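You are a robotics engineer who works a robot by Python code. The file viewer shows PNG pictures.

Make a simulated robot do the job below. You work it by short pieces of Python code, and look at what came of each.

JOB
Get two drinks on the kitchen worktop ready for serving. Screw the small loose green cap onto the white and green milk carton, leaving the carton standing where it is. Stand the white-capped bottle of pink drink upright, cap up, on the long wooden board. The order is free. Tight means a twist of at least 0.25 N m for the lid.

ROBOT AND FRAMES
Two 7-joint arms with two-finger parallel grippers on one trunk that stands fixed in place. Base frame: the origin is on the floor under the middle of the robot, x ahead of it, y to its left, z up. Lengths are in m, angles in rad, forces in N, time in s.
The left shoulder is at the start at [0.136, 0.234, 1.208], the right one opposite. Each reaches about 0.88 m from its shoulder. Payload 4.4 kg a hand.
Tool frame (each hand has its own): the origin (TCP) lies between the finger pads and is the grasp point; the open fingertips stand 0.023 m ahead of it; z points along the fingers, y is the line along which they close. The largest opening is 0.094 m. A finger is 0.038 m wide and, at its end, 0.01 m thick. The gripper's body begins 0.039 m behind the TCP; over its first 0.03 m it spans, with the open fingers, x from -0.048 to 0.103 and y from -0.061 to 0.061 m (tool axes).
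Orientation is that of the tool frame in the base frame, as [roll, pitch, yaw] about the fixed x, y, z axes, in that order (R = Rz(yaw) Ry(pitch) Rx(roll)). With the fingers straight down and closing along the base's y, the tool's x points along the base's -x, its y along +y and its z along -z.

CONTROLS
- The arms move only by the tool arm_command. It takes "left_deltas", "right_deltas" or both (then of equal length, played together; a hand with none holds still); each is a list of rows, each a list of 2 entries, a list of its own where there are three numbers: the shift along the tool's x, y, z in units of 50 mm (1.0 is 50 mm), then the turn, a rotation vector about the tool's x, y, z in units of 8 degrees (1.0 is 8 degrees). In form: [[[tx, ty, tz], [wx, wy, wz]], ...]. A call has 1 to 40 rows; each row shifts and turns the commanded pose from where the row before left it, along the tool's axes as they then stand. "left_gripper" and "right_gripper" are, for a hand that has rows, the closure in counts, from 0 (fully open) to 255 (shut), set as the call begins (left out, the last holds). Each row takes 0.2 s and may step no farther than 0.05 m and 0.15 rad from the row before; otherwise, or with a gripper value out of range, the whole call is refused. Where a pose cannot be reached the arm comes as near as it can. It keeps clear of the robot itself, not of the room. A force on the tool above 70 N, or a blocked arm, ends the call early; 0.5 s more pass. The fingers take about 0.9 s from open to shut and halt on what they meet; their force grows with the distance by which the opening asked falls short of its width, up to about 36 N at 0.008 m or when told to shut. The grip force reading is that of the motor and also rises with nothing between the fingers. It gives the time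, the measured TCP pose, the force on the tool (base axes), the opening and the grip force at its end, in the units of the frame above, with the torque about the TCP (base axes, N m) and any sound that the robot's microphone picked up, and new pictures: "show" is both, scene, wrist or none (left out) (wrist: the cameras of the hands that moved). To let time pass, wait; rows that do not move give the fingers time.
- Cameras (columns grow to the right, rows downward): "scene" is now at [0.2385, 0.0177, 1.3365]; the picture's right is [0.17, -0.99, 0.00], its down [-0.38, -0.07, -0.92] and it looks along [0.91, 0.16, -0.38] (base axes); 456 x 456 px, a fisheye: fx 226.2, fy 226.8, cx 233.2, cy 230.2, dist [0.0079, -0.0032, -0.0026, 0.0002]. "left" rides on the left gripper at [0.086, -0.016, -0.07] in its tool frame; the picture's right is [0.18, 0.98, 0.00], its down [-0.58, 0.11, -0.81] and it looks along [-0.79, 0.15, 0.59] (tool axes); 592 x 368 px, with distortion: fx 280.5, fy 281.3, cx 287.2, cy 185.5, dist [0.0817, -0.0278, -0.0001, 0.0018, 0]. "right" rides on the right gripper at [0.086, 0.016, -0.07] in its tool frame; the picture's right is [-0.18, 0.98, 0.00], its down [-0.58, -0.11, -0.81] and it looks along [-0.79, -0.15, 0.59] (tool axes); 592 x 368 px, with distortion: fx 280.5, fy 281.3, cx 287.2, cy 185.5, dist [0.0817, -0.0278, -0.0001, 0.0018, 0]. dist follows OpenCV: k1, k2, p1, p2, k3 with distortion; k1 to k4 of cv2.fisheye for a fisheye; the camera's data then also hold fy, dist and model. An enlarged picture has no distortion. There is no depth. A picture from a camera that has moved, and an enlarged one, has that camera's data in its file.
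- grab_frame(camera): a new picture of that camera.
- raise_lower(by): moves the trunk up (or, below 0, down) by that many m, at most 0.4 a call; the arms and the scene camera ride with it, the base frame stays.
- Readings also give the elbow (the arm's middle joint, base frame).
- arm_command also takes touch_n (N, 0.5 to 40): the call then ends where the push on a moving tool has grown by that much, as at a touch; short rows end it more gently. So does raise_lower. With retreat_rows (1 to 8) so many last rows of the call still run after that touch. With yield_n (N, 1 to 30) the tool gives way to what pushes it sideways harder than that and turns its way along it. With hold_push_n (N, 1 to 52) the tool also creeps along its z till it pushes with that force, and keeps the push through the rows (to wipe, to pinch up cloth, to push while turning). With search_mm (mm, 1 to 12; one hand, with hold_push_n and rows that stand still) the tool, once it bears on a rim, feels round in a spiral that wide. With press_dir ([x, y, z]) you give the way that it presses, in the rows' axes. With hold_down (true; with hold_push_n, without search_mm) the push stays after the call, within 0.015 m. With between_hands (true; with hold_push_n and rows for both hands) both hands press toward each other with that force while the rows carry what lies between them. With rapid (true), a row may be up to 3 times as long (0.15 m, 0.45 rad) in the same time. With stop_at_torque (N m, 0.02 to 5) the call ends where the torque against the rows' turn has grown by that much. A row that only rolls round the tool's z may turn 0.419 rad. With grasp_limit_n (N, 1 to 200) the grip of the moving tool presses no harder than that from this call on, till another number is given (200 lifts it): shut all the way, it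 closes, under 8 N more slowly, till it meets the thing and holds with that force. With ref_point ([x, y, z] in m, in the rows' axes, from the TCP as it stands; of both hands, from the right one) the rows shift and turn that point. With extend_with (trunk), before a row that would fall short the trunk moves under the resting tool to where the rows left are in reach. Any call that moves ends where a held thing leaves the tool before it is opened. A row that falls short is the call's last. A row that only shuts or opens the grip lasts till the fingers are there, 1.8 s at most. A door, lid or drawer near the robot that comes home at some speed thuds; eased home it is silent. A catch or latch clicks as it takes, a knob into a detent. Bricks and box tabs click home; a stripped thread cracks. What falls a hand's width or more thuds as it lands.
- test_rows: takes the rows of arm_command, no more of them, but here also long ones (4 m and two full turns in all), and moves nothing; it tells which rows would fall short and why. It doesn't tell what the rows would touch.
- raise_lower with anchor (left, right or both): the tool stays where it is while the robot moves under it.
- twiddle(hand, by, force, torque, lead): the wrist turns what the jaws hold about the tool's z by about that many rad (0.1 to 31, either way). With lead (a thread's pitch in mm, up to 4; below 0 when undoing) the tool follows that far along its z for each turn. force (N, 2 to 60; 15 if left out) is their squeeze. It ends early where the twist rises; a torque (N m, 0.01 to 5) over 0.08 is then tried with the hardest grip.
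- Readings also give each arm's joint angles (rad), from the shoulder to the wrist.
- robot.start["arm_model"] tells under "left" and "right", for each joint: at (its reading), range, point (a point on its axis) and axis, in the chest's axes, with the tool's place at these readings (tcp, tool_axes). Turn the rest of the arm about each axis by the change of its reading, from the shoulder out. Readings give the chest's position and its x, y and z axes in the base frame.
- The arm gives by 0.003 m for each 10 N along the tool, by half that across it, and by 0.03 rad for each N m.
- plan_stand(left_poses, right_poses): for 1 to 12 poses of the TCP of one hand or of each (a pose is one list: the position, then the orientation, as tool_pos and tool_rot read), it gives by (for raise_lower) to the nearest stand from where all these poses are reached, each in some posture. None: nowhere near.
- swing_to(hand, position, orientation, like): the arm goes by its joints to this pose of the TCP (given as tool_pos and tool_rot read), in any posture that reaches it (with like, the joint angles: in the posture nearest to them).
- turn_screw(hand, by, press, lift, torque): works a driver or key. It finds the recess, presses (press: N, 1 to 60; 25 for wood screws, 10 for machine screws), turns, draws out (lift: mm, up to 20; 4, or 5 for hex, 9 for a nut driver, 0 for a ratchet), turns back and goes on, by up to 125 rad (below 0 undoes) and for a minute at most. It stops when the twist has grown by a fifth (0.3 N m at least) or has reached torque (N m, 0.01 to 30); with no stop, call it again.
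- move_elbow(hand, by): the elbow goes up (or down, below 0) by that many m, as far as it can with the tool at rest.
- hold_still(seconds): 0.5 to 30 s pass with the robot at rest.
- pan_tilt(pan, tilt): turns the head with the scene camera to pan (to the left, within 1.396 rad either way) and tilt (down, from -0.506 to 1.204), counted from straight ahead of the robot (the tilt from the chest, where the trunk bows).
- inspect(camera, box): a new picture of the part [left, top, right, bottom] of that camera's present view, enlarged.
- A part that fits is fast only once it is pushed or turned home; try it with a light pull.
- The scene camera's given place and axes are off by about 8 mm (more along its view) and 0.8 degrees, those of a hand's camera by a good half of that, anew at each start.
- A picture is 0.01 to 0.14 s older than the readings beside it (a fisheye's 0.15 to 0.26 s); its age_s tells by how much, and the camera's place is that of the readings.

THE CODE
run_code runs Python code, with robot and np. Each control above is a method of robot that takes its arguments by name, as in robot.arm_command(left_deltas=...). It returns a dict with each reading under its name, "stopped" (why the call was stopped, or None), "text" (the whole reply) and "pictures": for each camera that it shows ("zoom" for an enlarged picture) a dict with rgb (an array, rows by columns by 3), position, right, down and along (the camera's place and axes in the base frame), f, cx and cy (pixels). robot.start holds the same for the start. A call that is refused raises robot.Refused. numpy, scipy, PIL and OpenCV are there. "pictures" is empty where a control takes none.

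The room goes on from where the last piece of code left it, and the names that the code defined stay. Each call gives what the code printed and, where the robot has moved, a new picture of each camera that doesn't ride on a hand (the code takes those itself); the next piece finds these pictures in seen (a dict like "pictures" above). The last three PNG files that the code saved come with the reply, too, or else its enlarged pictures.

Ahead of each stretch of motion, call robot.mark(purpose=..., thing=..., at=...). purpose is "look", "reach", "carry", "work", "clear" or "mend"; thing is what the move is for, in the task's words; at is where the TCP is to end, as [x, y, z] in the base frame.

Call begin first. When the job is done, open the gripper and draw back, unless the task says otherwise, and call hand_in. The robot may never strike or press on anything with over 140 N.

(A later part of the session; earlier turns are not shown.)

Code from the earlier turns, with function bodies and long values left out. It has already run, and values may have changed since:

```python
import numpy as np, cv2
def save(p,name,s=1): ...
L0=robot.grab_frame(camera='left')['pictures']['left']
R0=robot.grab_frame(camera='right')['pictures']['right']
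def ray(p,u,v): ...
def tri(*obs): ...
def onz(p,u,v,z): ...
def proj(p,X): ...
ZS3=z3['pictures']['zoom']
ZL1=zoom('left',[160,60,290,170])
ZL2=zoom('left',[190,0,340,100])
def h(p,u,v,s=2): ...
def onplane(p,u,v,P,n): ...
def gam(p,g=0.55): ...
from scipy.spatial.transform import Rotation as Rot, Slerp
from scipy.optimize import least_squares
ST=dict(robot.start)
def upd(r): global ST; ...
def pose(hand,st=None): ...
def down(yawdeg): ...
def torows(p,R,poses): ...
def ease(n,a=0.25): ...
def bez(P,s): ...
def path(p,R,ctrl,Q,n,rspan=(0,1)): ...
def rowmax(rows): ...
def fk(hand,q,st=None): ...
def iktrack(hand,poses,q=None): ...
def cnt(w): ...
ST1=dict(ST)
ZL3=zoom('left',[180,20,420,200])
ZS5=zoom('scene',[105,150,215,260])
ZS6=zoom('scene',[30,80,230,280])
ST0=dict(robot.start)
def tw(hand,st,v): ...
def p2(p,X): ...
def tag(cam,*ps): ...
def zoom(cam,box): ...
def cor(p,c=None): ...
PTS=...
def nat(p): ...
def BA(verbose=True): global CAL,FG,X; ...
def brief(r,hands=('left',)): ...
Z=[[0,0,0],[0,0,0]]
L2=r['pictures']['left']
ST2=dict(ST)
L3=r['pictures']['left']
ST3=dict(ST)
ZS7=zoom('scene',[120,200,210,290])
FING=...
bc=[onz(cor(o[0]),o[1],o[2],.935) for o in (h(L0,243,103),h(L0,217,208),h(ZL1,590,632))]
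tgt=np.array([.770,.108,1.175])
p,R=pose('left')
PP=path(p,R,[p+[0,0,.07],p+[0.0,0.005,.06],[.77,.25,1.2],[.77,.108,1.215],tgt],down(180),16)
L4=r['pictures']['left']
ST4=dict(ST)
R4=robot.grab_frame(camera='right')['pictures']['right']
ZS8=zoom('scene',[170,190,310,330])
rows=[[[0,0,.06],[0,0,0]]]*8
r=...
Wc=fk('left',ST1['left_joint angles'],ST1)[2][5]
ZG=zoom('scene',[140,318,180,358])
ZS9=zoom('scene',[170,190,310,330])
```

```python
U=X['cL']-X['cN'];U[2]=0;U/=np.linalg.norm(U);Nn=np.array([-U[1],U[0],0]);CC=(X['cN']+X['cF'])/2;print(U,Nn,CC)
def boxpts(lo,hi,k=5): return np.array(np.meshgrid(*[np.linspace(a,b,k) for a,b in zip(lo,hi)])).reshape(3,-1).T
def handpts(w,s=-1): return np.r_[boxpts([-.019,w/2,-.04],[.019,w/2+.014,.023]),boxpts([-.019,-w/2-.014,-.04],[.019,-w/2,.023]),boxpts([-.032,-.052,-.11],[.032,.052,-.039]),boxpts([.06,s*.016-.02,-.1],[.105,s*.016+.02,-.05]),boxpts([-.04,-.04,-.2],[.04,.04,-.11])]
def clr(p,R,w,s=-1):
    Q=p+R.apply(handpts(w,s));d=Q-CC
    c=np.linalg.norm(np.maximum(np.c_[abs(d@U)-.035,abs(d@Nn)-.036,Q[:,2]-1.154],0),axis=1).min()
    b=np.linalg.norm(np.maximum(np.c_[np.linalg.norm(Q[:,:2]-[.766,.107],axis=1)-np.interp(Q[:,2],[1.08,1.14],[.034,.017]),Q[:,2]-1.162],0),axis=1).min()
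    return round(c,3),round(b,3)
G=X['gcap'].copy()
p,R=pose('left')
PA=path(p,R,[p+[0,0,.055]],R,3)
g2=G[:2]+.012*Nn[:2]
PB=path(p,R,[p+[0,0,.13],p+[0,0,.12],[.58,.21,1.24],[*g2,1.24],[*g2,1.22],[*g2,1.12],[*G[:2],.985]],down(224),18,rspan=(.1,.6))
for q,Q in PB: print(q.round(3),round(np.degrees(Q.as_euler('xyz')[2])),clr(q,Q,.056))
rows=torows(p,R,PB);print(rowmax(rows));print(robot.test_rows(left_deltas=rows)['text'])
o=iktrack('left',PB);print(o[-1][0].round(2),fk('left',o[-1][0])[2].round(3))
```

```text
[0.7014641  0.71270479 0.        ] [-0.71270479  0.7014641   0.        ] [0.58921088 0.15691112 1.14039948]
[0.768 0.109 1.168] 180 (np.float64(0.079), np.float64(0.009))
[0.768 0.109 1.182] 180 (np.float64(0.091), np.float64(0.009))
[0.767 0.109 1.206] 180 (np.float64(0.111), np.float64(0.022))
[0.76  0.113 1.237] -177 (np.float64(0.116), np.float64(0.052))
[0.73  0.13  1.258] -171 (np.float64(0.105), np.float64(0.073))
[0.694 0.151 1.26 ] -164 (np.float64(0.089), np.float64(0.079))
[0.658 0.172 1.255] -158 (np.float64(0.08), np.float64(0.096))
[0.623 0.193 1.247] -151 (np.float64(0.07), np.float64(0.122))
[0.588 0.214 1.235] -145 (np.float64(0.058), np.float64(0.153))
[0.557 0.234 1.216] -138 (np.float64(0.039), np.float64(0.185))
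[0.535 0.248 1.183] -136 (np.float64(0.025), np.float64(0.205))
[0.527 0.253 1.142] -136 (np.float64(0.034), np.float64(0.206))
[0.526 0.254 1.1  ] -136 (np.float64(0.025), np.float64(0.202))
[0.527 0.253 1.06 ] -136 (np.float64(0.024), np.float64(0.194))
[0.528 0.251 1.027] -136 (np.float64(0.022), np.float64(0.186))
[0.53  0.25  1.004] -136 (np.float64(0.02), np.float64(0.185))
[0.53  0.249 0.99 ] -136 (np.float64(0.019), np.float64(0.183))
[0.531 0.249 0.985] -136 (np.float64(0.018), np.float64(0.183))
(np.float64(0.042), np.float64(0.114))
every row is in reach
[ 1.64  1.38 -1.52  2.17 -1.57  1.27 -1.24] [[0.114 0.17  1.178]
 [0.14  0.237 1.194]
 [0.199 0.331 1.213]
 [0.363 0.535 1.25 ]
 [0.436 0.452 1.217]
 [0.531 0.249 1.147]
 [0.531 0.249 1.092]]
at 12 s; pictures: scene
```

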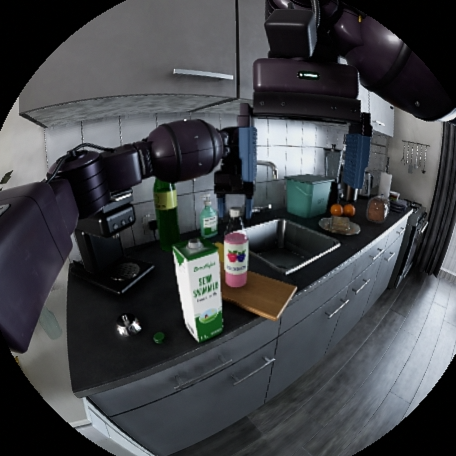

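```python
robot.mark(purpose='reach',thing='small loose green cap',at=[float(G[0]),float(G[1]),0.944])
p,R=pose('left')
PB=path(p,R,[p+[0,0,.11],p+[0,0,.085],[.57,.22,1.22],[*g2,1.24],[*g2,1.23],[*g2,1.12],[*G[:2],.985]],down(224),20,rspan=(.12,.55))
print([clr(q,Q,.056) for q,Q in PB])
assert min(clr(q,Q,.056)[0] for q,Q in PB)>.016
rows=torows(p,R,PB);print(rowmax(rows))
r=upd(robot.arm_command(left_deltas=rows,show='wrist'));brief(r)
L5=r['pictures']['left'];tag('left',L5);ST5=dict(ST)
ZL5=zoom('left',[220,40,380,150]);ZS10=zoom('scene',[110,265,210,365])
save(gam(L5,.7),'a.png',2);save(gam(ZL5,.6),'b.png',2);save(gam(ZS10,.6),'c.png',2)
```

```text
[(np.float64(0.078), np.float64(0.009)), (np.float64(0.087), np.float64(0.009)), (np.float64(0.103), np.float64(0.014)), (np.float64(0.111), np.float64(0.036)), (np.float64(0.096), np.float64(0.051)), (np.float64(0.076), np.float64(0.057)), (np.float64(0.067), np.float64(0.071)), (np.float64(0.059), np.float64(0.096)), (np.float64(0.054), np.float64(0.126)), (np.float64(0.047), np.float64(0.157)), (np.float64(0.034), np.float64(0.188)), (np.float64(0.026), np.float64(0.206)), (np.float64(0.034), np.float64(0.207)), (np.float64(0.025), np.float64(0.205)), (np.float64(0.024), np.float64(0.199)), (np.float64(0.023), np.float64(0.188)), (np.float64(0.021), np.float64(0.186)), (np.float64(0.02), np.float64(0.184)), (np.float64(0.019), np.float64(0.183)), (np.float64(0.018), np.float64(0.183))]
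(np.float64(0.0363), np.float64(0.12))
t 17.4 stopped None
left [0.5324, 0.2477, 0.9852] [-3.136, -0.004, -2.378] F [-0.9, -0.4, 0.5] T [0.0, -0.01, 0.01] w 0.0563 g 0.1 q [1.606, 1.375, -1.48, 2.161, -1.573, 1.283, -1.243]
  | left joints allow a turn about the tool's z of: [1.745, -4.189]
at 17 s; pictures: scene, a.png, b.png, c.png
```

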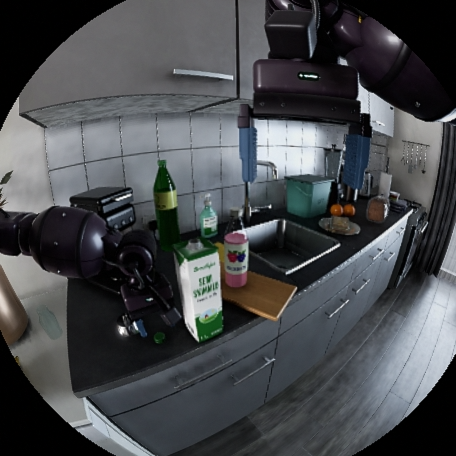

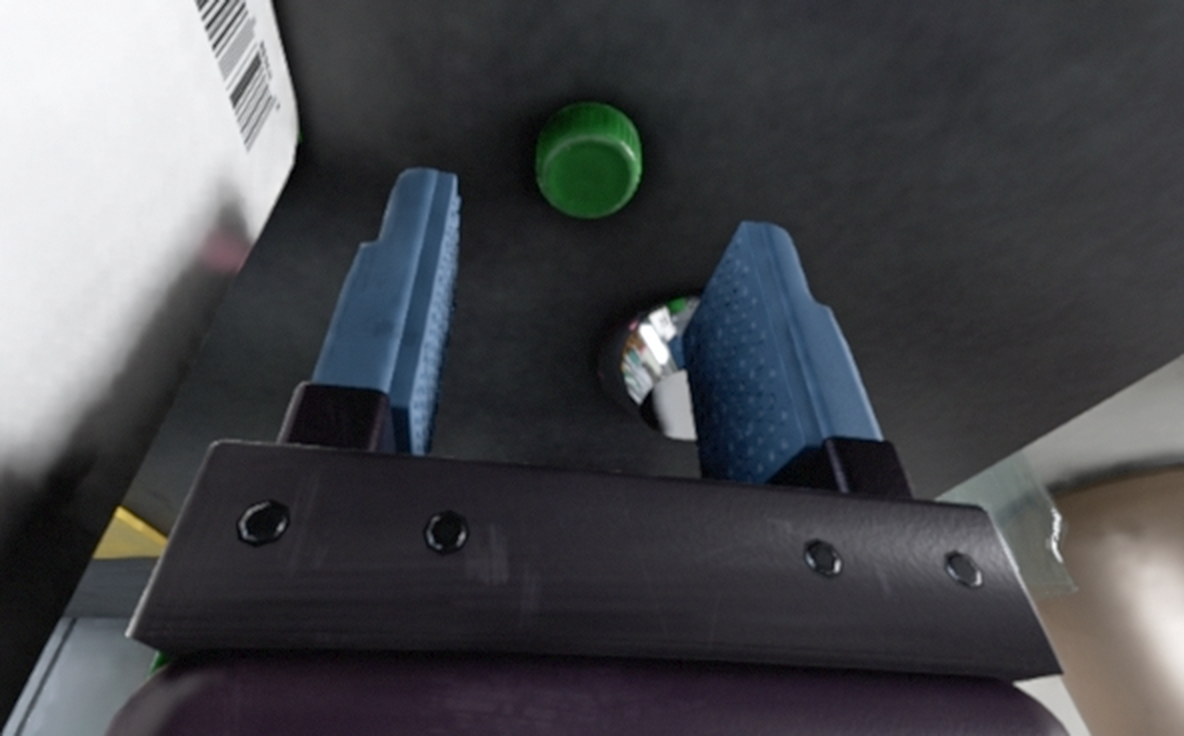

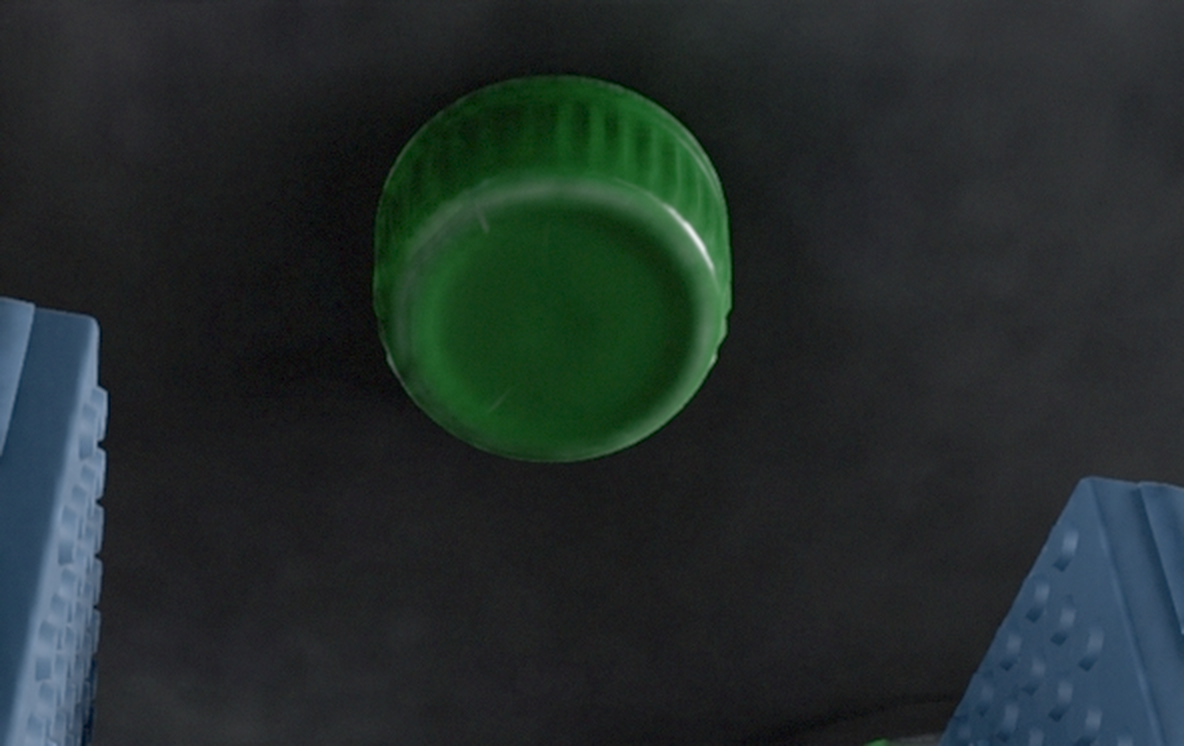

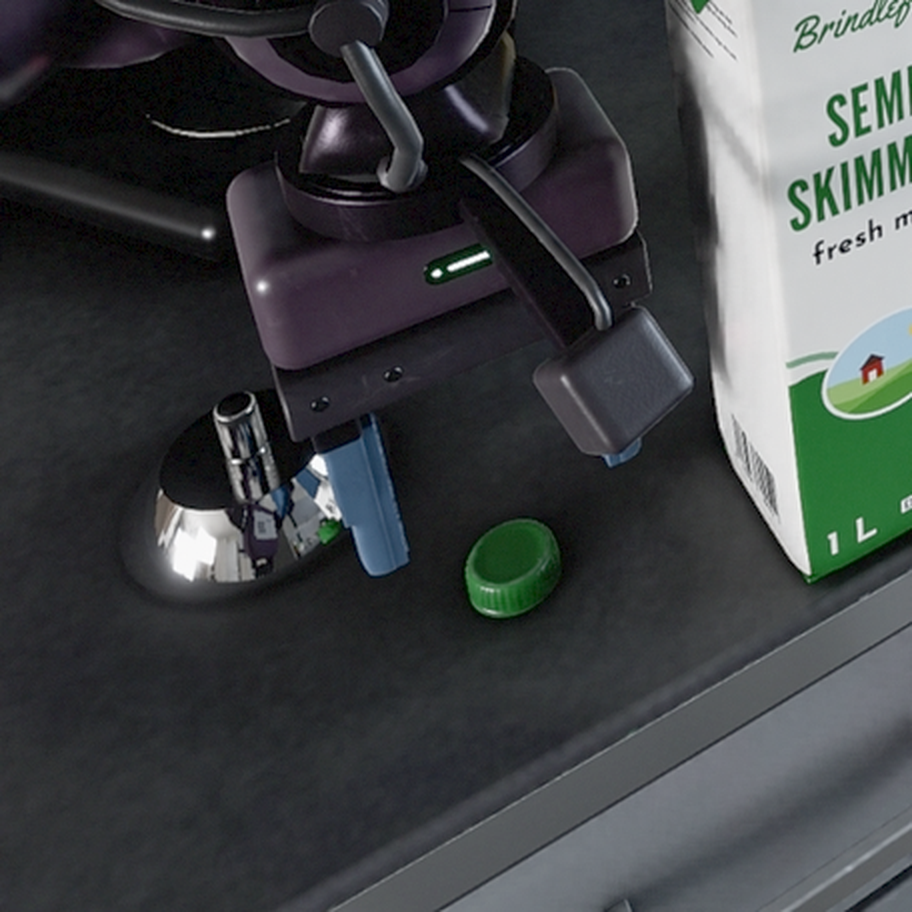

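```python
PTS['gcap']+=[h(ZL5,553,320),h(ZG,480,386),h(ZS10,511,557)]
FING+=[(h(ZL5,98,317),'left',ST5,1,-1),(h(ZL5,1084,476),'left',ST5,1,1),(h(ZS10,408,562),'left',ST5,1,1)]
PTS['cl1'].append(h(L4,846,240));PTS['sink'].append(h(L4,280,45))
PTS['cBL']=[h(L5,301,138),h(ZL2,378,333)]
BA()
G=X['gcap']
def circ(c,rad,n=72):
    a=np.linspace(0,2*np.pi,n);return np.array(c)+rad*np.c_[np.cos(a),np.sin(a),0*a]
def overlay(P,curves,name,g=.6,s=2):
    im=cv2.resize(gam(P,g),None,fx=s,fy=s,interpolation=cv2.INTER_CUBIC)
    for c in curves:
        for u in (proj(cor(P),c)+.5)*s-.5: cv2.circle(im,(int(round(u[0])),int(round(u[1]))),1,(255,40,40),-1)
    save(im,name)
def fitz(P,uvs,cxy):
    def f(x): return [np.linalg.norm(onz(*h(cor(P),u,v),x[0])[:2]-cxy)-x[1] for u,v in uvs]
    s=least_squares(f,[.92,.014],x_scale=.001);return s.x.round(4),np.round(s.fun,4)
print(fitz(ZL5,[(555,74),(430,117),(385,185),(670,110),(722,190),(490,84),(620,84)],G[:2]))
print(fitz(ZG,[(450,532),(395,509),(520,514),(575,467),(592,420)],G[:2]))
overlay(ZL5,[circ(G,.0125),circ(G-[0,0,.0115],.0145)],'a.png');overlay(ZG,[circ(G,.0125),circ(G-[0,0,.0115],.0145)],'b.png')
NK=X['neck'];ZN=zoom('scene',[176,226,216,266])
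overlay(ZN,[circ(NK,.0113),circ(NK-[0,0,.011],.0165)],'c.png')
```

```text
cF left [2.1 2.1]
  F left scene 1 1 [-0.7  4.1]
  F left scene 1 -1 [-1.   4.6]
  F left scene 1 -1 [ 2.2 -0.9]
rms 0.8228442397173059 FG [-0.0004  0.0007 -0.0004]
left [-2.6  0.1 -0.6] [-0.05  0.22  0.14]
right [-1.5 -4.8 -1.7] [-0.68 -0.61 -0.1 ]
scene [-1.3  6.7 -1.5] [-0.43 -0.48  0.54]
neck [0.5879 0.1564 1.1535] [0.7 0.4 1.2]
bcap [0.6243 0.2512 1.1449] [0.6 0.3 1.2]
gcap [0.5313 0.2486 0.9282] [0.5 0.7 1.6]
cN [0.5435 0.1573 1.14  ] [0.7 0.4 1.3]
cL [0.5883 0.2029 1.1411] [0.5 0.3 1.2]
cF [0.635  0.1562 1.1412] [0.7 0.4 1.2]
cB [0.5439 0.1565 0.9191] [1.1 0.6 2.1]
b1 [ 0.6408 -0.0121  0.9296] [4.1 1.6 5.1]
b2 [ 0.7669 -0.0681  0.9376] [5.9 2.1 5.3]
tamper [0.5443 0.3469 0.9595] [1.6 1.2 3. ]
cl1 [0.9227 0.3356 0.9212] [1.7 1.  2.1]
cl2 [1.0459 0.2287 0.9265] [6.1 0.9 4.1]
cl3 [0.9441 0.0996 0.9256] [3.3 0.9 2.8]
flap [0.5646 0.1807 1.109 ] [1.  0.5 1.4]
sink [ 0.8568 -0.0384  0.9209] [2.5 1.9 3.4]
cBL [0.5896 0.202  0.9189] [1.7 0.6 2.7]
(array([0.9182, 0.0137]), array([-0.0001,  0.0001, -0.0001,  0.0001, -0.    , -0.    , -0.    ]))
(array([0.9181, 0.0137]), array([ 0.0001,  0.0002, -0.0001, -0.    , -0.0002]))
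at 17 s; pictures: a.png, b.png, c.png
```

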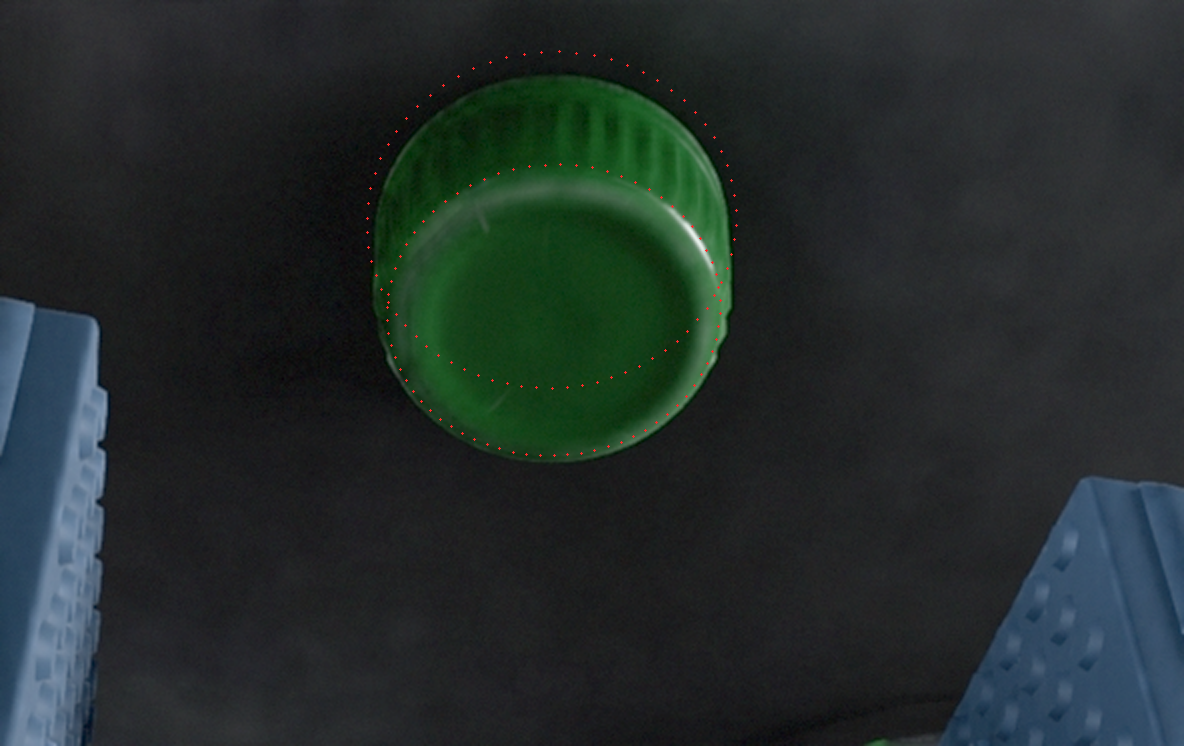

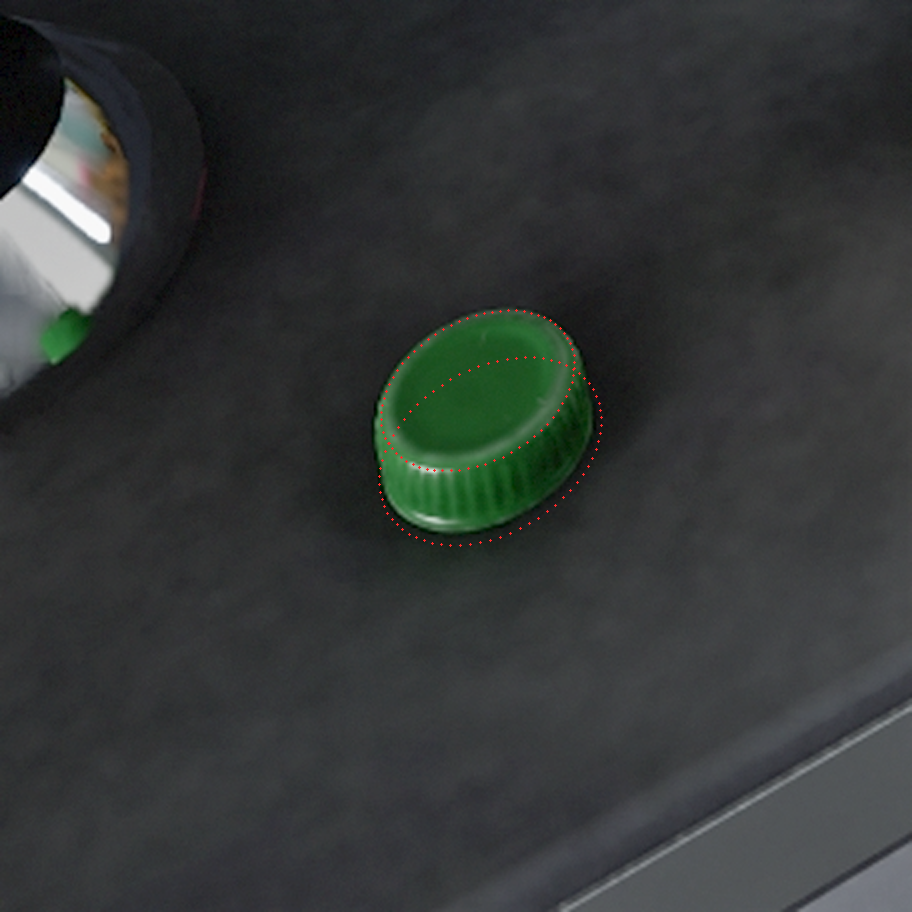

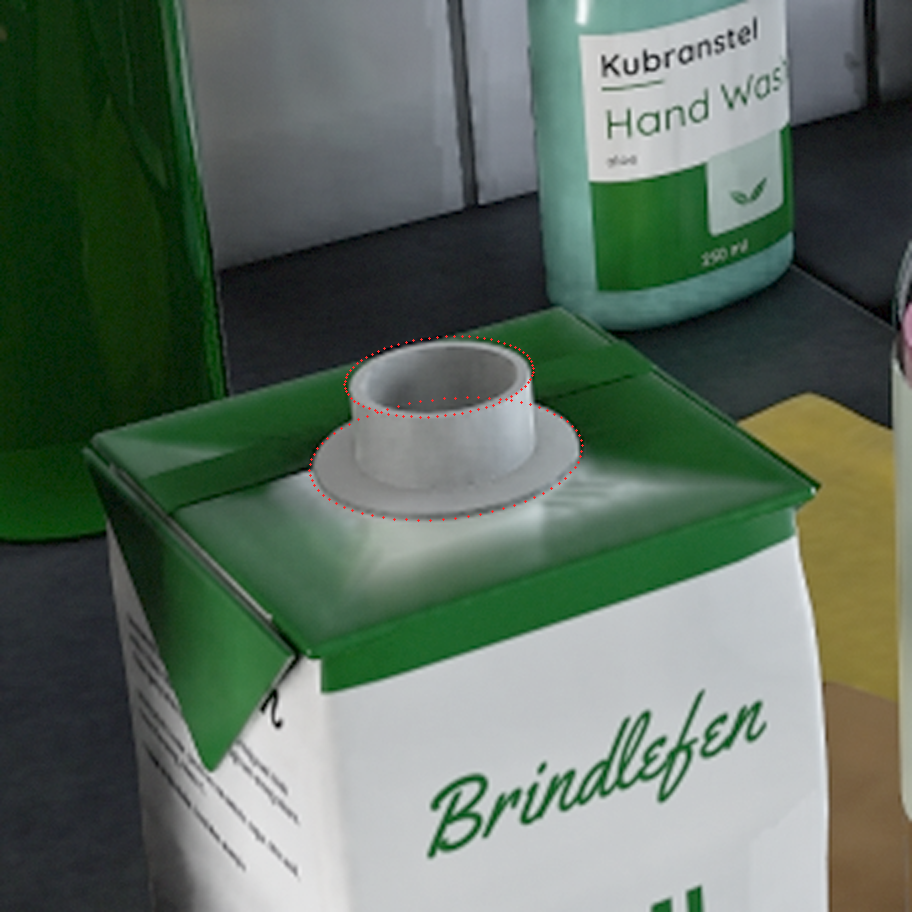

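```python
p,R=pose('left')
robot.mark(purpose='reach',thing='small loose green cap',at=[float(G[0]),float(G[1]),0.943])
rows=torows(p,R,path(p,R,[[G[0],G[1],.965],[G[0],G[1],.943]],down(224),6))
r=upd(robot.arm_command(left_deltas=rows,left_gripper=cnt(.044),show='wrist'));brief(r)
L6=r['pictures']['left'];tag('left',L6);ST6=dict(ST)
ZL6=zoom('left',[210,65,390,185]);ZS11=zoom('scene',[130,305,190,365])
cv=[circ(G,.0125),circ(G-[0,0,.01],.0137)]
overlay(ZL6,cv,'a.png');overlay(ZS11,cv,'b.png')
```

```text
t 18.8 stopped None
left [0.5302, 0.2474, 0.9441] [3.136, 0.0, -2.37] F [-0.3, 0.4, 2.3] T [-0.03, 0.03, 0.01] w 0.0442 g 0.1 q [1.566, 1.339, -1.543, 2.143, -1.655, 1.222, -1.211]
  | left joints allow a turn about the tool's z of: [1.745, -4.189]
at 19 s; pictures: scene, a.png, b.png
```

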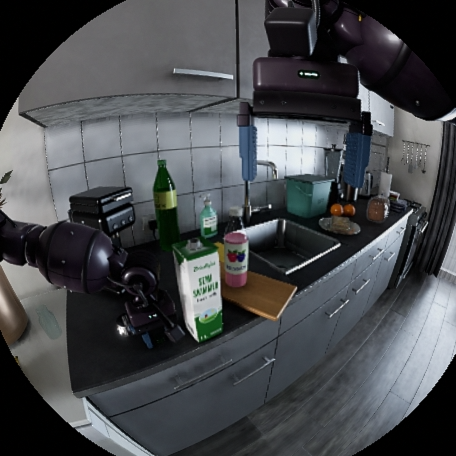

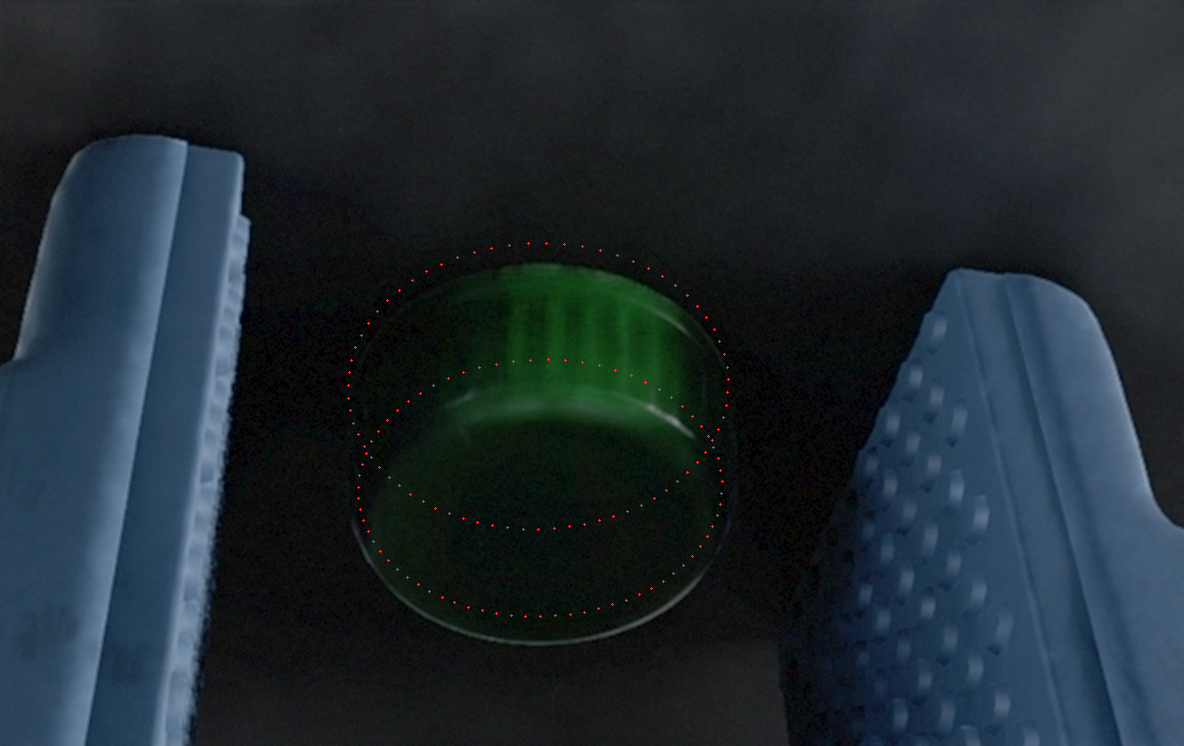

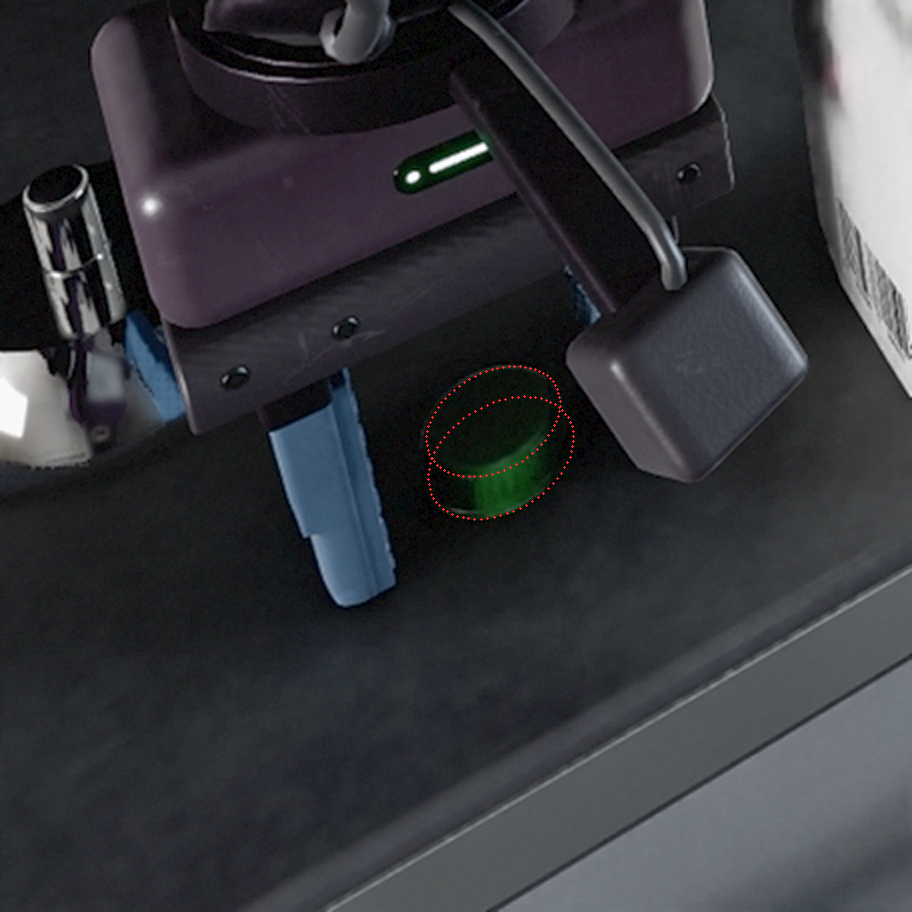

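```python
r=upd(robot.hold_still(seconds=0.5));brief(r)
ZL7=zoom('left',[210,65,390,185]);ST7=dict(ST)
overlay(ZL7,cv,'a.png',g=.4)
def fitcap(obs,x0):
    # obs: (pic,u,v,ring) ; rings: 0 top silhouette, 1 bottom
    def f(x): return [np.linalg.norm(onz(*h(cor(P),u,v),x[2]-k*x[3])[:2]-x[:2])-x[4+k] for P,u,v,k in obs]
    s=least_squares(f,x0,x_scale=.001);return s.x.round(4),np.round(s.fun*1000,1)
o5=[(ZL5,u,v,1) for u,v in [(555,74),(430,117),(385,185),(670,110),(722,190),(490,84),(620,84)]]+[(ZL5,u,v,0) for u,v in [(550,463),(470,448),(410,398),(640,443),(700,388)]]
o6=[(ZL6,u,v,1) for u,v in [(550,262),(440,285),(660,291)]]+[(ZL6,u,v,0) for u,v in [(535,646),(430,620),(370,555),(650,620),(705,570)]]
oL=[(ZL2,u,v,1) for u,v in [(588,58),(548,73),(630,76)]]+[(ZL2,u,v,0) for u,v in [(592,202),(550,184),(632,185)]]
print(fitcap(o5+o6,[*G,.01,.0125,.0137]))
print(fitcap(o5+o6+oL,[*G,.01,.0125,.0137]))
for P,st in ((ZL5,ST5),(ZL6,ST6),(ZL7,ST7),(L4,ST4),(L2,ST2)):
    p,R=pose('left',st);print(R.inv().apply(P['position']-p).round(4),R.inv().apply(P['along']).round(4),R.inv().apply(P['right']).round(4))
```

```text
t 19.3 stopped None
left [0.5301, 0.2474, 0.9441] [3.138, 0.0, -2.37] F [-0.4, -0.3, 2.8] T [-0.1, -0.04, -0.03] w 0.0442 g 0.2 q [1.566, 1.34, -1.541, 2.143, -1.655, 1.22, -1.211]
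(array([0.5294, 0.2459, 0.9343, 0.0106, 0.0118, 0.0134]), array([-0. ,  0.2, -0. ,  0.1, -0.2,  0.1,  0.1, -0.1,  0.2,  0.2,  0.1,
        0.1, -0.1, -0.2,  0. ,  0. , -0.1, -0.3,  0.1, -0.1]))
(array([0.5305, 0.2478, 0.9322, 0.01  , 0.0119, 0.0146]), array([ 0.2,  0.2, -0.4, -0.1, -1. ,  0.3,  0.1, -0.7, -0.2,  0.3, -0.5,
       -0.2, -0.3, -0.4, -0.4,  0.3,  0.3,  0.2,  0.2,  0. ,  0.7,  0.3,
        0.7, -0.4, -0.1,  0.6]))
[ 0.0862 -0.0163 -0.0702] [-0.7918  0.1494  0.5924] [ 0.1845  0.9828 -0.0014]
[ 0.0851 -0.0157 -0.07  ] [-0.7931  0.1474  0.5911] [0.1847 0.9828 0.0028]
[ 0.085  -0.0158 -0.0701] [-0.7927  0.1481  0.5914] [0.1848 0.9828 0.0017]
[ 0.086  -0.018  -0.0694] [-0.7918  0.1474  0.5927] [0.1848 0.9828 0.0024]
[ 0.0873 -0.0162 -0.0705] [-0.7944  0.1479  0.589 ] [1.832e-01 9.831e-01 3.000e-04]
at 19 s; pictures: scene, a.png
```

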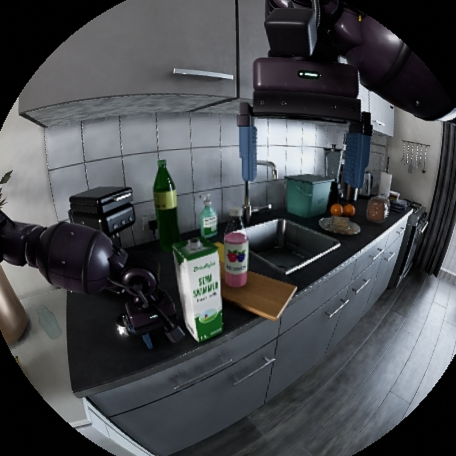

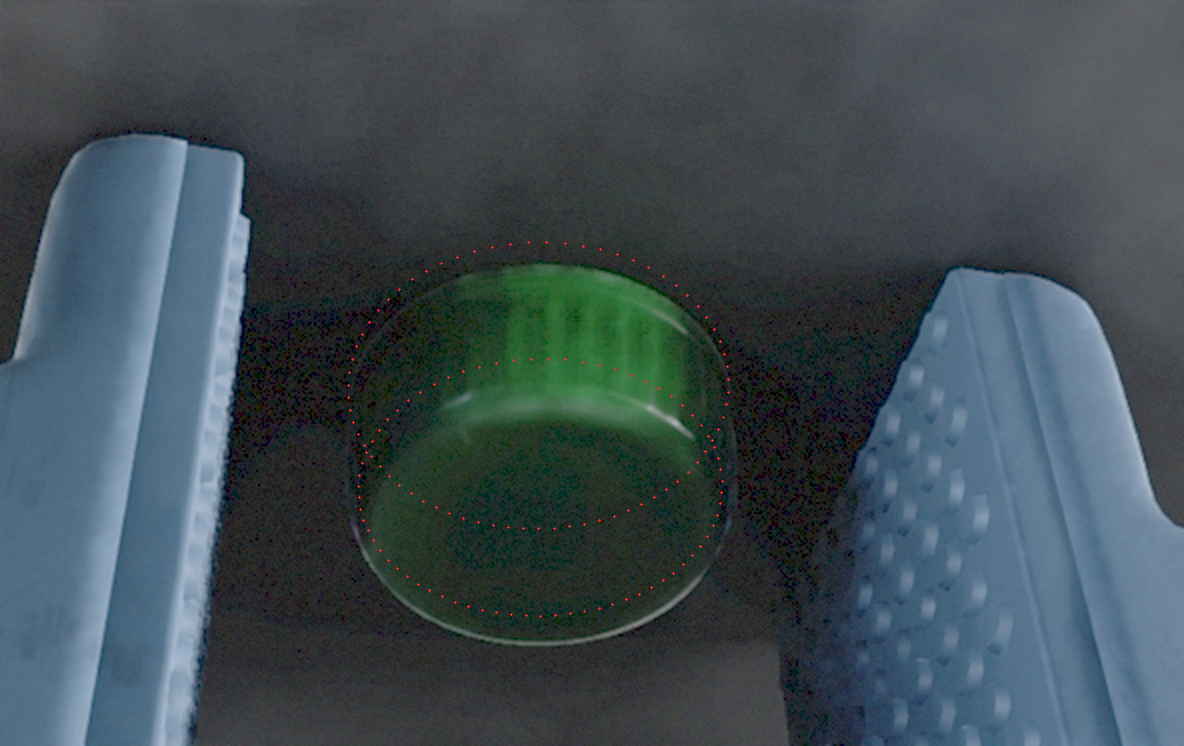

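```python
def camtool(P):
    s=-1 if P['cam']=='left' else 1
    al=np.array([-.7930,-s*.1483,.5910]);rt=np.array([-s*.1842,.9829,0]);al/=np.linalg.norm(al);rt-=al*(rt@al);rt/=np.linalg.norm(rt);dn=np.cross(al,rt)
    R=Rot.from_matrix(np.array([P['right'],P['down'],P['along']]).T@np.array([rt,dn,al]))
    return P['position']-R.apply([.086,s*.016,-.07]),R
def fixst(st,P):
    p,R=camtool(P);hd=P['cam'];print(hd,np.round(p-st[hd+'_tool_pos'],4),R.as_euler('xyz').round(4),st[hd+'_tool_rot']);st[hd+'_tool_pos']=p;st[hd+'_tool_rot']=R.as_euler('xyz')
for st,P in ((ST0,L0),(ST0,R0),(ST1,ZL3),(ST3,L3),(ST5,ZL5),(ST6,ZL6),(ST7,ZL7)): fixst(st,P)
FING+=[(h(ZL7,243,153),'left',ST7,1,-1),(h(ZL7,952,268),'left',ST7,1,1),(h(ZS11,395,585),'left',ST6,1,1)]
PTS['gcap']=[h(ZL2,590,146),(ZS3,142,298),h(ZL5,553,321),h(ZG,480,386),h(ZS10,511,557),h(ZL7,541,531)]
EXTRA=[lambda XX,C:[(XX['gcap'][2]-.9315)/.0006,(XX['cB'][2]-.921)/.001,(XX['cBL'][2]-.921)/.001]]
BA();G=X['gcap']
p,R=camtool(ZL7);print(p,'cap in tool',R.inv().apply(G-p).round(4))
o7=[(ZL7,u,v,1) for u,v in [(550,263),(440,285),(660,291),(380,335),(715,350)]]+[(ZL7,u,v,0) for u,v in [(535,646),(430,620),(370,555),(650,620),(705,570)]]
def f(x): return [np.linalg.norm(onz(*h(cor(P),u,v),.921+(1-k)*x[2])[:2]-x[:2])-x[3+k] for P,u,v,k in o7+o5]
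s=least_squares(f,[*G[:2],.01,.0125,.0137],x_scale=.001);print(s.x.round(4),(s.fun*1000).round(1),R.inv().apply(np.r_[s.x[:2],.921]-p).round(4))
```

```text
left [-0.0001 -0.0005  0.0001] [ 3.1412e+00  5.0000e-04 -3.1396e+00] [3.141, -0.002, -3.14]
right [ 0.0004 -0.0006 -0.0018] [ 3.1402e+00 -5.0000e-04  3.1405e+00] [3.142, 0.0, 3.141]
left [ 0.     -0.001  -0.0005] [ 3.1414e+00  5.0000e-04 -3.1400e+00] [3.141, -0.002, -3.14]
left [-0.0011 -0.0003  0.0008] [ 3.1411e+00 -2.0000e-04 -3.1406e+00] [3.141, -0.002, -3.14]
left [-0.0002 -0.0004  0.    ] [-3.1372 -0.006  -2.3775] [-3.136, -0.004, -2.378]
left [ 0.0005  0.0007 -0.    ] [ 3.1386e+00  3.0000e-04 -2.3692e+00] [3.136, 0.0, -2.37]
left [0.0006 0.0008 0.    ] [ 3.1397e+00 -2.0000e-04 -2.3691e+00] [3.138, 0.0, -2.37]
  gcap scene [ 0.3 -2.3]
  gcap left [-0.  -9.2]
  cF left [2.1 2.2]
  F left scene 1 1 [0.4 4.9]
  F left scene -1 1 [-0.2  3.3]
  F left scene 1 -1 [0.  5.2]
  F left scene -1 1 [-1.9 -1.8]
  F left scene 1 1 [ 0.1 -3.3]
  F left scene 1 -1 [ 1.5 -3.1]
rms 1.1342273281861983 FG [-0.0006  0.0007 -0.0007]
left [-2.9  0.1 -0.5] [-0.05  0.2   0.03]
right [-2.3 -5.8 -0.5] [-0.8  -0.46  0.02]
scene [-0.1  8.2 -0.9] [-0.22 -0.58  0.58]
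neck [0.588  0.1559 1.1538] [0.7 0.4 1. ]
bcap [0.6243 0.2507 1.1452] [0.6 0.3 1. ]
gcap [0.5305 0.2468 0.9314] [0.5 0.6 0.6]
cN [0.5436 0.1567 1.1402] [0.7 0.4 1.1]
cL [0.5885 0.2024 1.1411] [0.5 0.3 1. ]
cF [0.6352 0.1557 1.1413] [0.7 0.4 1. ]
cB [0.5435 0.1558 0.9211] [0.8 0.6 0.9]
b1 [ 0.64   -0.0117  0.9319] [3.9 1.6 4.6]
b2 [ 0.7649 -0.0671  0.9405] [5.7 1.9 5. ]
tamper [0.5437 0.3456 0.9611] [1.4 1.  2.4]
cl1 [0.9227 0.3349 0.9213] [1.7 0.9 2. ]
cl2 [1.0412 0.2282 0.9302] [5.4 0.8 3.4]
cl3 [0.9415 0.0998 0.9285] [3.2 0.9 2.4]
flap [0.5647 0.1801 1.1093] [0.9 0.4 1.2]
sink [ 0.8558 -0.0377  0.9232] [2.5 1.9 3.1]
cBL [0.5886 0.2014 0.921 ] [0.9 0.5 0.9]
[0.53071789 0.24816605 0.94411135] cap in tool [ 0.0011 -0.0008  0.0127]
[0.5305 0.2468 0.0123 0.0117 0.013 ] [-0.7 -0.6 -0.3 -0.5 -0.1  0.1  0.1 -0.   0.2  0.1  0.2  0.5  0.5  0.3
  0.3  0.3  0.2 -0.5 -0.   0.3 -0.3 -0. ] [ 0.0011 -0.0009  0.0231]
at 19 s; pictures: none, as the robot has not moved
```

```python
def toolpt(P,u,v,zt):
    p,R=camtool(P);o,d=ray(*h(cor(P),u,v));o=R.inv().apply(o-p);d=R.inv().apply(d);return o+d*(zt-o[2])/d[2]
print('finger corners',toolpt(ZL7,243,153,.023).round(4),toolpt(ZL7,952,268,.023).round(4),toolpt(ZL7,779,630,.023).round(4))
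ob=[(550,263),(440,285),(660,291),(380,335),(715,350),(355,390),(731,400)]
def f(x): return [np.linalg.norm(toolpt(ZL7,u,v,.0228)[:2]-x[:2])-x[2] for u,v in ob]
s=least_squares(f,[0,0,.0137],x_scale=.001);print(s.x.round(4),(s.fun*1000).round(1))
print([toolpt(ZL7,541,531,z).round(4) for z in (.011,.012,.013)])
```

```text
finger corners [ 0.018  -0.0227  0.023 ] [0.0178 0.0232 0.023 ] [-0.0193  0.0232  0.023 ]
[ 0.0005 -0.0005  0.0132] [-0.   0.1  0.1 -0.1 -0.1  0.   0.1]
[array([ 0.0011, -0.0009,  0.011 ]), array([ 0.    , -0.0006,  0.012 ]), array([-0.001 , -0.0004,  0.013 ])]
at 19 s; pictures: none, as the robot has not moved
```

```python
r=upd(robot.arm_command(left_deltas=[[[.0007/.05,-.0005/.05,-.0026/.05],[0,0,0]],Z,Z,Z,Z],left_gripper=255,show='wrist'));brief(r)
ZL8=zoom('left',[210,65,390,185]);ST8=dict(ST);ZS12=zoom('scene',[130,305,190,365])
print(camtool(ZL8)[0])
save(gam(ZL8,.4),'a.png',2);save(gam(ZS12,.5),'b.png',2)
```

```text
t 20.4 stopped None
left [0.5307, 0.2478, 0.9447] [3.138, 0.0, -2.37] F [-0.9, 0.2, 0.5] T [0.0, 0.02, 0.0] w 0.026 g 36.3 q [1.567, 1.342, -1.539, 2.147, -1.649, 1.223, -1.211]
  | left joints allow a turn about the tool's z of: [1.745, -4.189]
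[0.53082565 0.24798969 0.94496929]
at 20 s; pictures: scene, a.png, b.png
```

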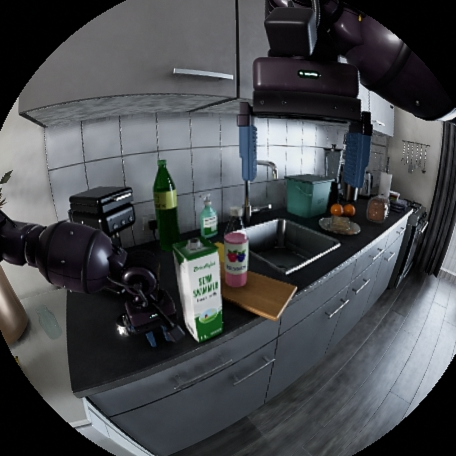

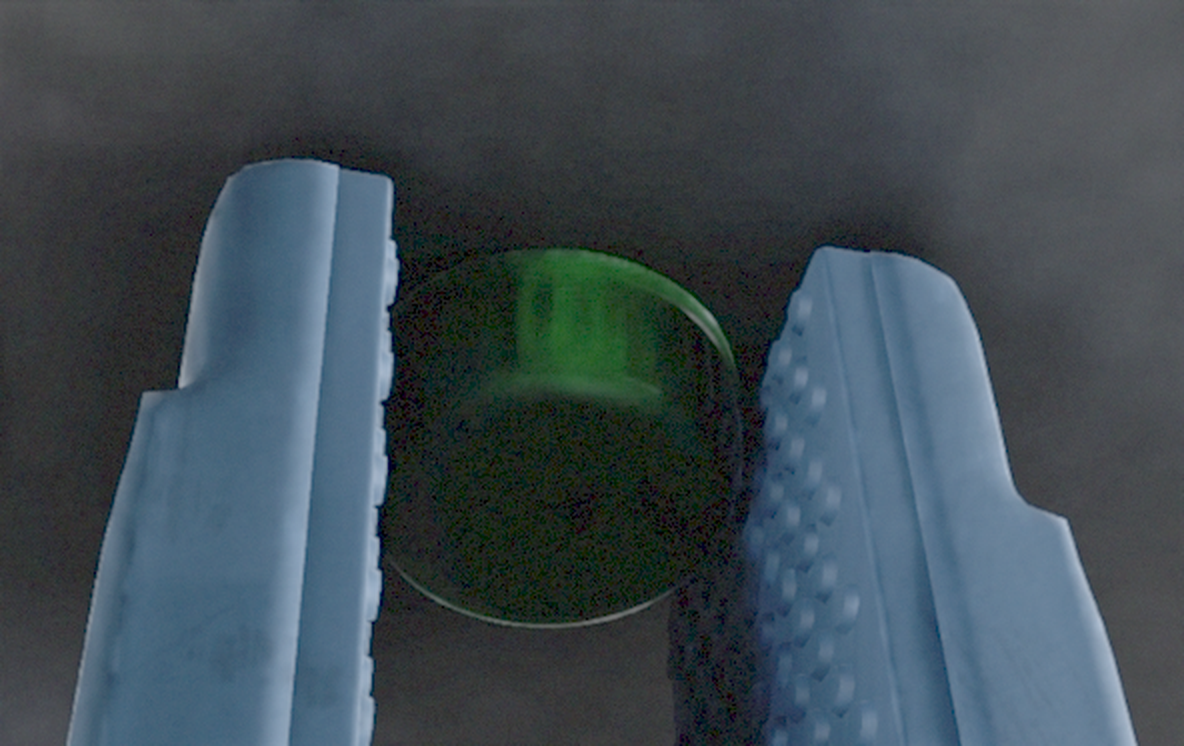

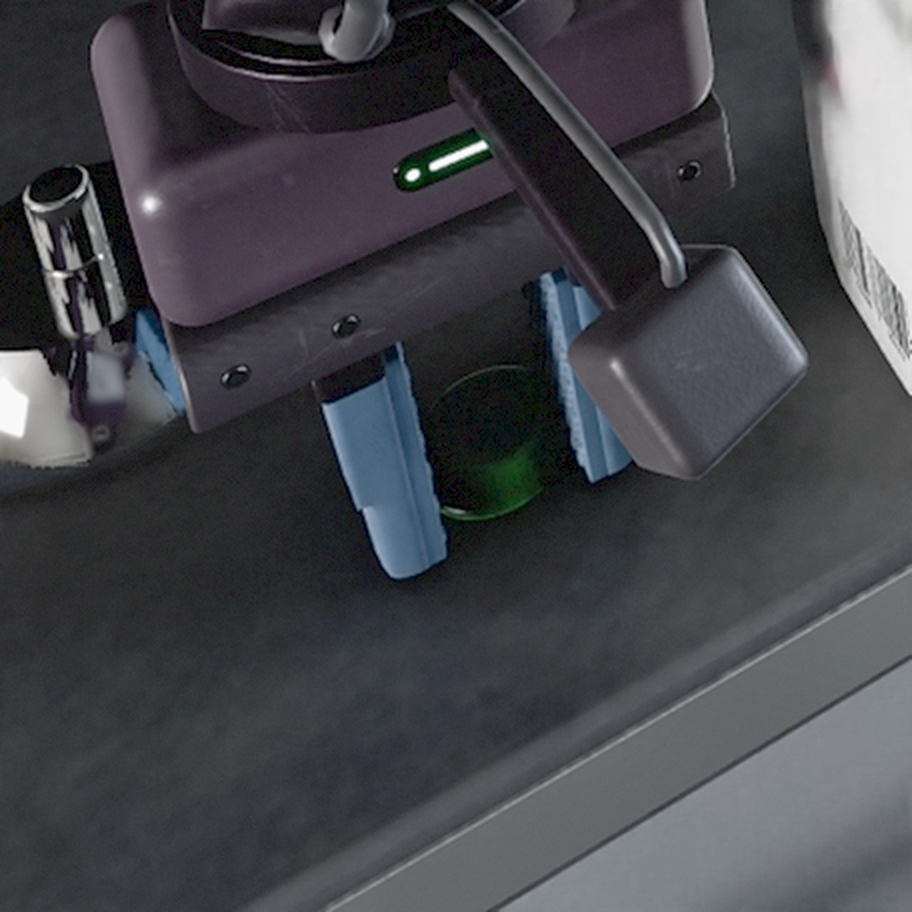

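```python
NK=X['neck'];U=X['cL']-X['cN'];U[2]=0;U/=np.linalg.norm(U);Nn=np.array([-U[1],U[0],0]);CC=(X['cN']+X['cF'])/2;print(U,CC,NK)
def side(sx,tilt=0):
    z=U*np.cos(tilt)-np.array([0,0,1.])*np.sin(tilt);y=-sx*Nn;x=np.cross(y,z);return Rot.from_matrix(np.c_[x,y,z])
pr,Rr=pose('right')
GC=np.r_[CC[:2],1.06]-.005*U
for sx in (-1,1):
  for tilt in (0,.3):
    Q=side(sx,tilt);zz=Q.apply([0,0,1]);print('sx',sx,tilt,Q.apply([1,0,0]).round(2),'turn',(Rr.inv()*Q).magnitude())
    PR=path(pr,Rr,[GC-.19*zz+[0,0,.1],GC-.18*zz,GC-.09*zz],Q,30,rspan=(0,.9))+path(GC-.09*zz,Q,[GC],Q,5)
    o=iktrack('right',PR);print(o[-1][0].round(2),round(max(x[1] for x in o),3),fk('right',o[-1][0])[2][3].round(3))
    print(robot.test_rows(right_deltas=torows(pr,Rr,PR))['text'])
p,R=pose('left')
H=np.r_[NK[:2],1.19]
PL=[(p+[0,0,.26],down(224)),(H,down(224))]+[(H,down(a)) for a in range(240,451,15)]
print(robot.test_rows(left_deltas=torows(p,R,PL))['text'])
o=iktrack('left',PL);print([x[0].round(2) for x in (o[1],o[-1])],fk('left',o[-1][0])[2].round(3))
```

```text
[0.70059606 0.7135581  0.        ] [0.58943194 0.15622872 1.14078136] [0.58795726 0.15591385 1.15375521]
sx -1 0 [-0. -0. -1.] turn 1.7214241965113457
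[ 0.78  0.06 -0.55  1.93 -2.86  0.72 -3.  ] 3.573 [ 0.33  -0.213  0.862]
right hand would fall short: row 18, 20, 21, 22, 23, 24, 25, 26, 29, 32, 33, 34 (row 18: joint 4, 5 at its end (1 is at the shoulder); short by 0.007 m and 0.052 rad; another posture of the arm reaches the last pose; with extend_with the robot looks for a place from which the rows are in reach)
sx -1 0.3 [-0.21 -0.21 -0.96] turn 1.46945766043618
[ 1.18  0.37 -0.88  1.97 -2.86  1.04 -2.37] 1.537 [ 0.451 -0.281  0.982]
right hand would fall short: row 24, 26, 28, 31, 32, 33, 34 (row 24: joint 5 at its end (1 is at the shoulder); short by 0.009 m and 0.052 rad; another posture of the arm reaches the last pose; with extend_with the robot looks for a place from which the rows are in reach)
sx 1 0 [0. 0. 1.] turn 2.587222019379503
[ 0.53 -0.4  -0.34  1.93 -2.86  0.82 -0.47] 0.448 [ 0.215 -0.073  0.854]
every row is in reach
sx 1 0.3 [0.21 0.21 0.96] turn 2.508029158557263
[ 1.18  0.37 -0.88  1.97 -2.86  1.04  0.77] 1.54 [ 0.451 -0.281  0.983]
every row is in reach
every row is in reach
[array([ 1.98,  1.17, -1.33,  1.87, -1.22,  1.63, -1.23]), array([ 2.32,  1.17, -1.79,  1.87, -1.06,  1.4 ,  2.61])] [[0.113 0.17  1.176]
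 [0.137 0.234 1.206]
 [0.206 0.301 1.264]
 [0.39  0.437 1.396]
 [0.47  0.355 1.392]
 [0.588 0.156 1.352]
 [0.588 0.156 1.297]]
at 20 s; pictures: scene
```

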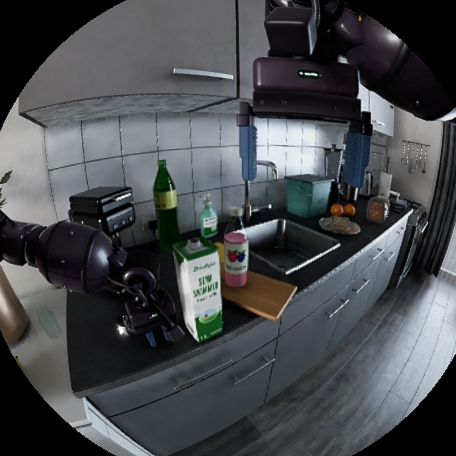

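```python
for sx in (-1,1):
  for tilt in (.4,.5,.6):
    Q=side(sx,tilt);zz=Q.apply([0,0,1]);GC=np.r_[CC[:2],1.05]-.022*U;print('sx',sx,tilt,'turn',(Rr.inv()*Q).magnitude())
    PR=path(pr,Rr,[GC-.13*zz+[0,0,.1],GC-.12*zz,GC-.06*zz],Q,30,rspan=(0,.9))+path(GC-.06*zz,Q,[GC],Q,5)
    o=iktrack('right',PR);print(o[-1][0].round(2),round(max(x[1] for x in o),3),fk('right',o[-1][0])[2][3].round(3),'min j5',min(x[0][4] for x in o).round(2))
    print(robot.test_rows(right_deltas=torows(pr,Rr,PR))['text'])
```

```text
sx -1 0.4 turn 1.3888014879972412
[ 1.49  0.57 -1.24  2.03 -2.86  1.03 -1.91] 0.009 [ 0.497 -0.312  1.1  ] min j5 -2.86
every row is in reach
sx -1 0.5 turn 1.3103497962633097
[ 1.67  0.6  -1.39  2.01 -2.72  1.   -1.79] 0.001 [ 0.509 -0.304  1.167] min j5 -2.72
every row is in reach
sx -1 0.6 turn 1.234533630544768
[ 1.7   0.6  -1.37  1.99 -2.57  1.01 -1.87] 0.0 [ 0.51  -0.299  1.177] min j5 -2.57
every row is in reach
sx 1 0.4 turn 2.484614540927603
[ 1.36  0.51 -1.1   2.02 -2.86  1.07  1.06] 0.002 [ 0.482 -0.307  1.051] min j5 -2.86
every row is in reach
sx 1 0.5 turn 2.46281665757523
[ 1.48  0.54 -1.18  2.01 -2.72  1.09  1.12] 0.002 [ 0.497 -0.306  1.095] min j5 -2.72
every row is in reach
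sx 1 0.6 turn 2.4427061083391783
[ 1.59  0.57 -1.26  1.99 -2.57  1.08  1.16] 0.002 [ 0.506 -0.301  1.137] min j5 -2.57
every row is in reach
at 20 s; pictures: scene
```

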